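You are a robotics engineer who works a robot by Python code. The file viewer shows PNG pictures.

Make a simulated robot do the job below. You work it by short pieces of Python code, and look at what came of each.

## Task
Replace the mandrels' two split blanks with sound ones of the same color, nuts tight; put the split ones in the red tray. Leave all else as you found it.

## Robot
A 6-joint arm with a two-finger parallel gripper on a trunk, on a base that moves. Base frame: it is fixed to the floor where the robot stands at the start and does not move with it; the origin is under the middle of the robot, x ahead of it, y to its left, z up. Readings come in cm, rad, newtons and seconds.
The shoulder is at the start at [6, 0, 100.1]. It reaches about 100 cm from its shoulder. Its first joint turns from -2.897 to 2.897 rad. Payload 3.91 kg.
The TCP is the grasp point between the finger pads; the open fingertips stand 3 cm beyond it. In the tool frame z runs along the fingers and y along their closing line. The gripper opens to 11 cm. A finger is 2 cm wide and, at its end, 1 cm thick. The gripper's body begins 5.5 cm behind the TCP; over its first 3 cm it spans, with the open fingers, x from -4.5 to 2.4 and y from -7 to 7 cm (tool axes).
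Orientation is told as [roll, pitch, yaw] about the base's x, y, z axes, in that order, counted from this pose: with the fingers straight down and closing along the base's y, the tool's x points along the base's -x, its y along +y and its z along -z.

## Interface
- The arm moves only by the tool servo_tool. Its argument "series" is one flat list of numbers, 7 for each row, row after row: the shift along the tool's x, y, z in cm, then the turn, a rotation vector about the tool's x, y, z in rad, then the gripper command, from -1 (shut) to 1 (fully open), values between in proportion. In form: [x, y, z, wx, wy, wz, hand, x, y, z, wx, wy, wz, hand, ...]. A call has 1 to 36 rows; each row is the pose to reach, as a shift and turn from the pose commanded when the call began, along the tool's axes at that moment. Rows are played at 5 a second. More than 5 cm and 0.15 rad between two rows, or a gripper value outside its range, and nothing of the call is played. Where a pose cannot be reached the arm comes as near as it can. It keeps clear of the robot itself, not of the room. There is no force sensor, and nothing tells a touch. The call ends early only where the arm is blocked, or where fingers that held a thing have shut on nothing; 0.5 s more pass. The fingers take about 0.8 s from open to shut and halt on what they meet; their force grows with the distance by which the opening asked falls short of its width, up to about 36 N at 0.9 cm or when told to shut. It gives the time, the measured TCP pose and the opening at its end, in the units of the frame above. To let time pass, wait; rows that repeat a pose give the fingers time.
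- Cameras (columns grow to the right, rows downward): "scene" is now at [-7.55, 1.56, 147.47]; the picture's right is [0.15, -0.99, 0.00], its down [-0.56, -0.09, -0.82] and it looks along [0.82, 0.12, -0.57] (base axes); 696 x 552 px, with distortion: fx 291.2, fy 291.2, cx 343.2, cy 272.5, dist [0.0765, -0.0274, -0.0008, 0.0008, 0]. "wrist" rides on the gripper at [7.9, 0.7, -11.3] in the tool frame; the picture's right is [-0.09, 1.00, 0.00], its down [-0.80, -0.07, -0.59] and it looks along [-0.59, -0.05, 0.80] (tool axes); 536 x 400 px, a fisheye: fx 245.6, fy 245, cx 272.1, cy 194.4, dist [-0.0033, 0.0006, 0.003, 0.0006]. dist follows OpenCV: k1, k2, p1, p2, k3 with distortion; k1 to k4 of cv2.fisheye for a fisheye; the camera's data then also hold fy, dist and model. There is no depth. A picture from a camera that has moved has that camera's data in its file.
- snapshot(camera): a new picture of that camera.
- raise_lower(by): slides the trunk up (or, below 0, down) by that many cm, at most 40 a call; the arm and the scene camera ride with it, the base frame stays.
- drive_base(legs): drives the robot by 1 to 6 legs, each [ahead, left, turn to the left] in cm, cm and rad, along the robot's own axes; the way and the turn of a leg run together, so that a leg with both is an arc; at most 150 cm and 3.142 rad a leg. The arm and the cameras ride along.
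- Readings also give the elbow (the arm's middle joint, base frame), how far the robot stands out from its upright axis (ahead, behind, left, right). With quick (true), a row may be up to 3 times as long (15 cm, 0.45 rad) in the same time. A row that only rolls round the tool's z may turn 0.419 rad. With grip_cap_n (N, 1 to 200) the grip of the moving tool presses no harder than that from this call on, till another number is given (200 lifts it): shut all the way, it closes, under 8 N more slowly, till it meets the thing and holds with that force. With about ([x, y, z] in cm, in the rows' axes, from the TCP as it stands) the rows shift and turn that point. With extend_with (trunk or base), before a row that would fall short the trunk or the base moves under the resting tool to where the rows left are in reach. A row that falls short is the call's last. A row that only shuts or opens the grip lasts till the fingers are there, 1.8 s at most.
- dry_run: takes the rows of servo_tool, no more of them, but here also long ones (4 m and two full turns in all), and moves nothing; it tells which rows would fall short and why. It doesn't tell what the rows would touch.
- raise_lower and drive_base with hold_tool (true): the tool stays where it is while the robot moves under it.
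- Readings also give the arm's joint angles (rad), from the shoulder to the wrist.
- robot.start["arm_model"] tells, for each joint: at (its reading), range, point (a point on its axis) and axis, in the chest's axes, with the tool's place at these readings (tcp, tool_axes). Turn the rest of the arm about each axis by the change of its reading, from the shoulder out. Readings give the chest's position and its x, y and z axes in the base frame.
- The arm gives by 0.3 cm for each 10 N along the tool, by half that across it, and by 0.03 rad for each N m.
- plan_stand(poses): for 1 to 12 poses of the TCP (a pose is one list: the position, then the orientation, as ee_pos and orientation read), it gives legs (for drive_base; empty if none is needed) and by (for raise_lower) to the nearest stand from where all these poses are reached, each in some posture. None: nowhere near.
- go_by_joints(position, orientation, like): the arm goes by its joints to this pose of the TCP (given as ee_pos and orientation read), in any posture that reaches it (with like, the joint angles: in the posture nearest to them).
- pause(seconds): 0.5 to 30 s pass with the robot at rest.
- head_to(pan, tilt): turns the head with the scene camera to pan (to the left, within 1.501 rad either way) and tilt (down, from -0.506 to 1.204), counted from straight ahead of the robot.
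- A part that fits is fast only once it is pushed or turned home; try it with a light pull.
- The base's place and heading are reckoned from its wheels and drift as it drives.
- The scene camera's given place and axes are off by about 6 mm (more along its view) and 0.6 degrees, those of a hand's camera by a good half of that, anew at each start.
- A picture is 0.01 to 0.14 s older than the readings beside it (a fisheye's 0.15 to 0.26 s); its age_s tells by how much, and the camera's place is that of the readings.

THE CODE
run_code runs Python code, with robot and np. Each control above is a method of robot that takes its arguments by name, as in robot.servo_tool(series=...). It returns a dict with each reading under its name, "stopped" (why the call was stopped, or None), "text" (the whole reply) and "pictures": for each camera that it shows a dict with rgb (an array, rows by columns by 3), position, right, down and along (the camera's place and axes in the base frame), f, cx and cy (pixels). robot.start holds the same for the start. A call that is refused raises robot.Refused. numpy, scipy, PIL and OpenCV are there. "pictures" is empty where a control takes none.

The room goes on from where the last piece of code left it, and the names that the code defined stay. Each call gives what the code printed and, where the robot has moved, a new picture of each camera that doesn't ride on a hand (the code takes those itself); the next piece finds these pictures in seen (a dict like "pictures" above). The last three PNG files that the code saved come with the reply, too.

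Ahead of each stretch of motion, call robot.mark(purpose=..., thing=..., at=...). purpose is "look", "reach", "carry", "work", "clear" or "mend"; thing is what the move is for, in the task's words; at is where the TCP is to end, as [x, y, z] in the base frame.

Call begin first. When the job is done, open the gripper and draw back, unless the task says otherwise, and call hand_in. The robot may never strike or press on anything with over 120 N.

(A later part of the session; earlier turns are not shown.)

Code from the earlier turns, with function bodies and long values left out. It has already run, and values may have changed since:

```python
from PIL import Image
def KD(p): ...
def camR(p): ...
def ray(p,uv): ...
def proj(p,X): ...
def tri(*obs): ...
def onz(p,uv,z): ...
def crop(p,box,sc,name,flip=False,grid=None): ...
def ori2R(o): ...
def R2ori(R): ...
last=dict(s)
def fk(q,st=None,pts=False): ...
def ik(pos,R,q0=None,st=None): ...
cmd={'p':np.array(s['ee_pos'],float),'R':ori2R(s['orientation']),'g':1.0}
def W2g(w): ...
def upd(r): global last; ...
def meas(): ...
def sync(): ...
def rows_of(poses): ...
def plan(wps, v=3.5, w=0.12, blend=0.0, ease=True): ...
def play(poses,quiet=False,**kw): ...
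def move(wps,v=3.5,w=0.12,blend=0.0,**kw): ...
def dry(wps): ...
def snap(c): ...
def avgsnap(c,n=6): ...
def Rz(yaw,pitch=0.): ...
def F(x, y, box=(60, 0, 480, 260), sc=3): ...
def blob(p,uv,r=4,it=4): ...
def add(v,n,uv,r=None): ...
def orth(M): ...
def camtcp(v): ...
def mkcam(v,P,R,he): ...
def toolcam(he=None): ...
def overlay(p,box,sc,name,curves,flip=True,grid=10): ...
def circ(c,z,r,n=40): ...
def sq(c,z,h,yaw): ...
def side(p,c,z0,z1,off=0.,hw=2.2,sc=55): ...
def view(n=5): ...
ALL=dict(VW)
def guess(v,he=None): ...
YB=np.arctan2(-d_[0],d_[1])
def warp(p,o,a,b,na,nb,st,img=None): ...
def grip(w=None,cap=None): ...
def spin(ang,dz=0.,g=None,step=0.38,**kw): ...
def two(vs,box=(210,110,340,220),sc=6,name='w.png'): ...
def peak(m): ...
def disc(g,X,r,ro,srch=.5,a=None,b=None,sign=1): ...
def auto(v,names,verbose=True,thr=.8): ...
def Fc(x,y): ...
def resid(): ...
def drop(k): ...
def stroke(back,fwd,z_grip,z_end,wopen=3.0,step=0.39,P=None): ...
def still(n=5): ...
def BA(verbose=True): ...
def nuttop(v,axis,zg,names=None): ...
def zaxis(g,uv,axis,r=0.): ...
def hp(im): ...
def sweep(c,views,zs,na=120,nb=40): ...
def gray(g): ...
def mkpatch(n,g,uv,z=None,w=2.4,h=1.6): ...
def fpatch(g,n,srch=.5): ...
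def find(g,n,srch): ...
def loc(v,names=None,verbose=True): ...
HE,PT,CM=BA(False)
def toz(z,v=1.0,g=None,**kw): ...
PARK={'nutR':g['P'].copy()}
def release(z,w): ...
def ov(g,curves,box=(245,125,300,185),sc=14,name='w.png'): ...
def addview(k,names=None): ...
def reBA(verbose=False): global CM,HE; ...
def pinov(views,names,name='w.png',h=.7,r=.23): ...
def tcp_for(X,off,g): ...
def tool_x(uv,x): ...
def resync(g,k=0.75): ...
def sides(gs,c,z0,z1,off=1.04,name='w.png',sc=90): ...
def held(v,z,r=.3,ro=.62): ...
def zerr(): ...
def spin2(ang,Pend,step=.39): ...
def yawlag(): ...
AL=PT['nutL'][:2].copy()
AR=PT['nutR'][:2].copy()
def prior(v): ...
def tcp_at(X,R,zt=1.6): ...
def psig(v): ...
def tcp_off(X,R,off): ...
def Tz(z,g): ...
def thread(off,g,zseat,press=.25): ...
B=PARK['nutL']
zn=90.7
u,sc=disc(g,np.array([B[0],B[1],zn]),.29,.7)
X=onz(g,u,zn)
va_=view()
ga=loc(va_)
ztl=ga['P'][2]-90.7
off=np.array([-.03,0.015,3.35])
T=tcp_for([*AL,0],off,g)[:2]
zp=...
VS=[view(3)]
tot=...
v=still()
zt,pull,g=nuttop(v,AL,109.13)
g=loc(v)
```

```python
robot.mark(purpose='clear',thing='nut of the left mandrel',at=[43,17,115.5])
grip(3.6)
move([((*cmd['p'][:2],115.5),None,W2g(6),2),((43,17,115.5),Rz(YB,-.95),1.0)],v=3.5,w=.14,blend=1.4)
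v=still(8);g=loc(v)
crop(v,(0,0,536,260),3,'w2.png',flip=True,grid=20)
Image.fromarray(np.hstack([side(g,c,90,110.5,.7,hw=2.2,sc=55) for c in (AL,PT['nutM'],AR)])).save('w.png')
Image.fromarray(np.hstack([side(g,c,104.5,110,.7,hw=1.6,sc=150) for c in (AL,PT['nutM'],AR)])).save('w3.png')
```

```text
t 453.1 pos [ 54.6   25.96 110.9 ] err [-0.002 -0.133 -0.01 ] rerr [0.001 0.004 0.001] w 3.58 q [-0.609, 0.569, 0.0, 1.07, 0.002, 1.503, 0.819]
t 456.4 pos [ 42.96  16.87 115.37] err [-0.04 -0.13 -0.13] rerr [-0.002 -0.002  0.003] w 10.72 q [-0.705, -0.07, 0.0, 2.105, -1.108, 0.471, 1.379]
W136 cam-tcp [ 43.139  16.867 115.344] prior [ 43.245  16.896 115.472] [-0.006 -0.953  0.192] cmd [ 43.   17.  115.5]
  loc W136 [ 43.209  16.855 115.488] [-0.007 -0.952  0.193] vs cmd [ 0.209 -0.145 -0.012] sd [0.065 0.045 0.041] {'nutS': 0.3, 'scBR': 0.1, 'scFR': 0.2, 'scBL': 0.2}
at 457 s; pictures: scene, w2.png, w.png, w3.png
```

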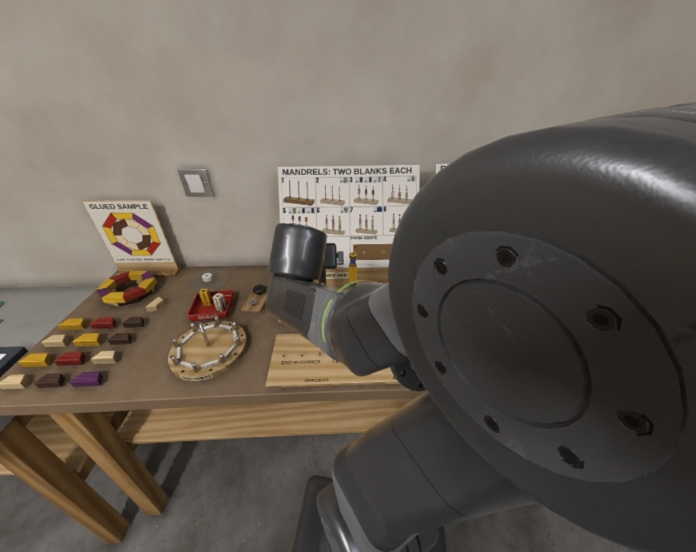

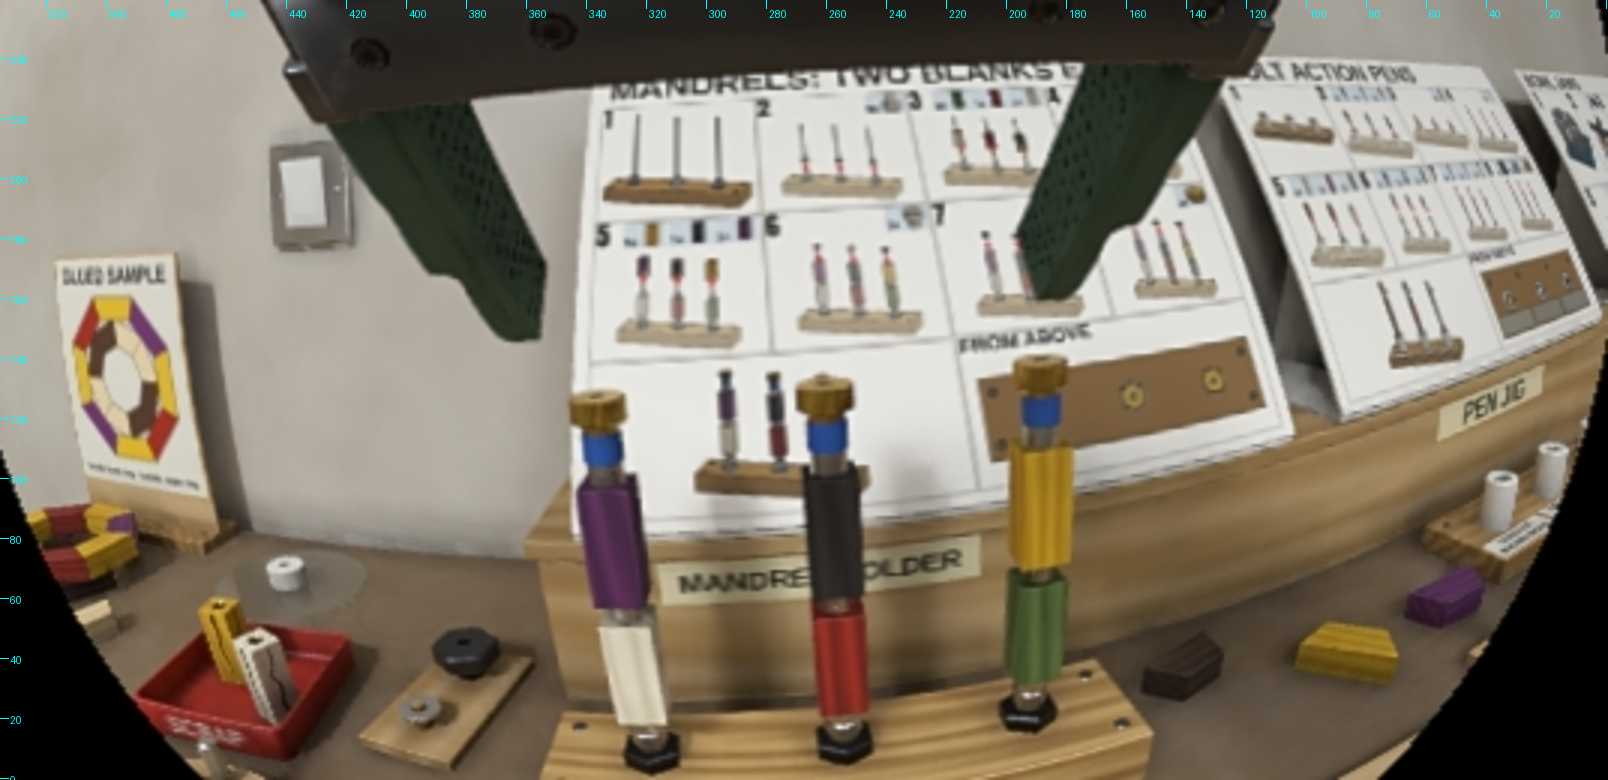

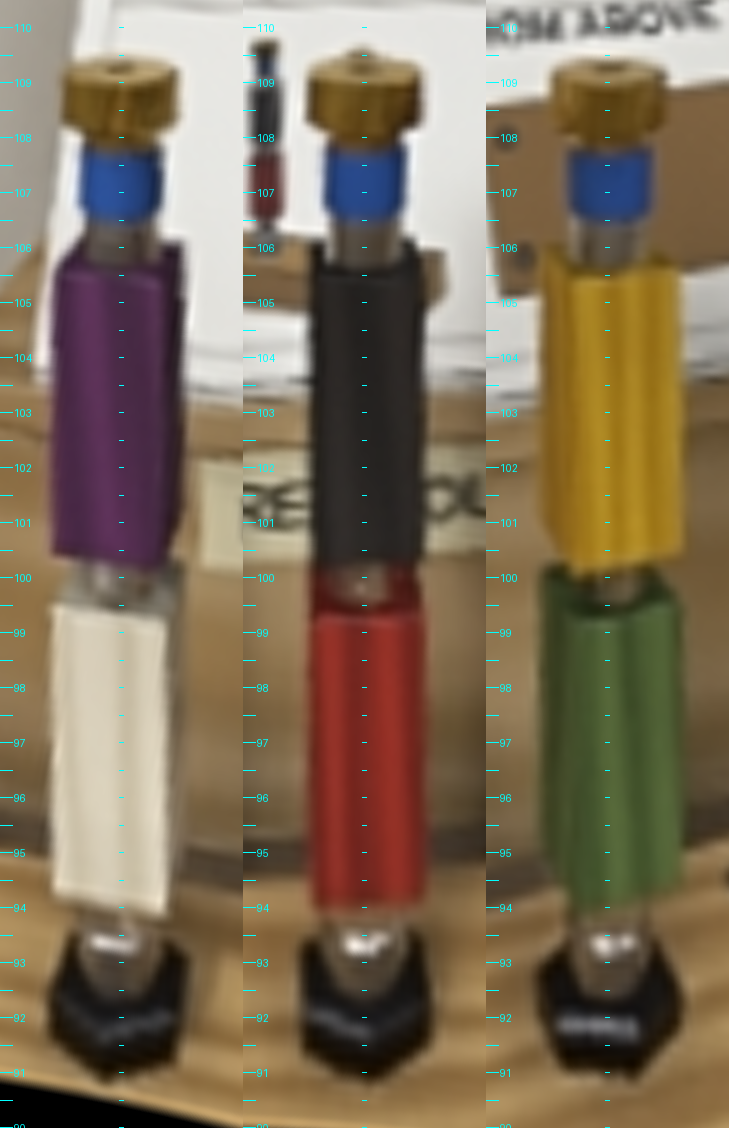

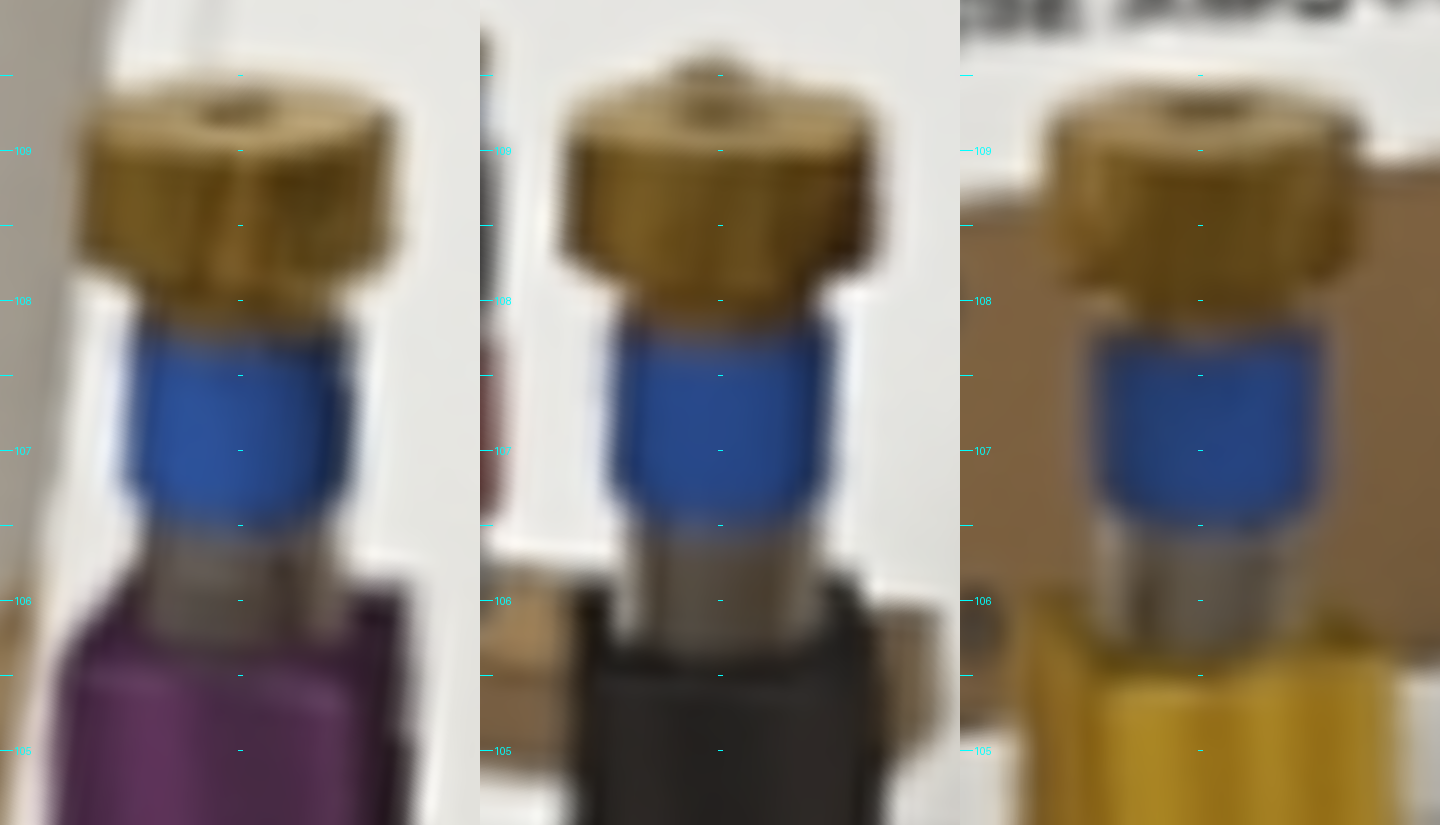

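Request:
hand_in()

```text
Handed in.
```

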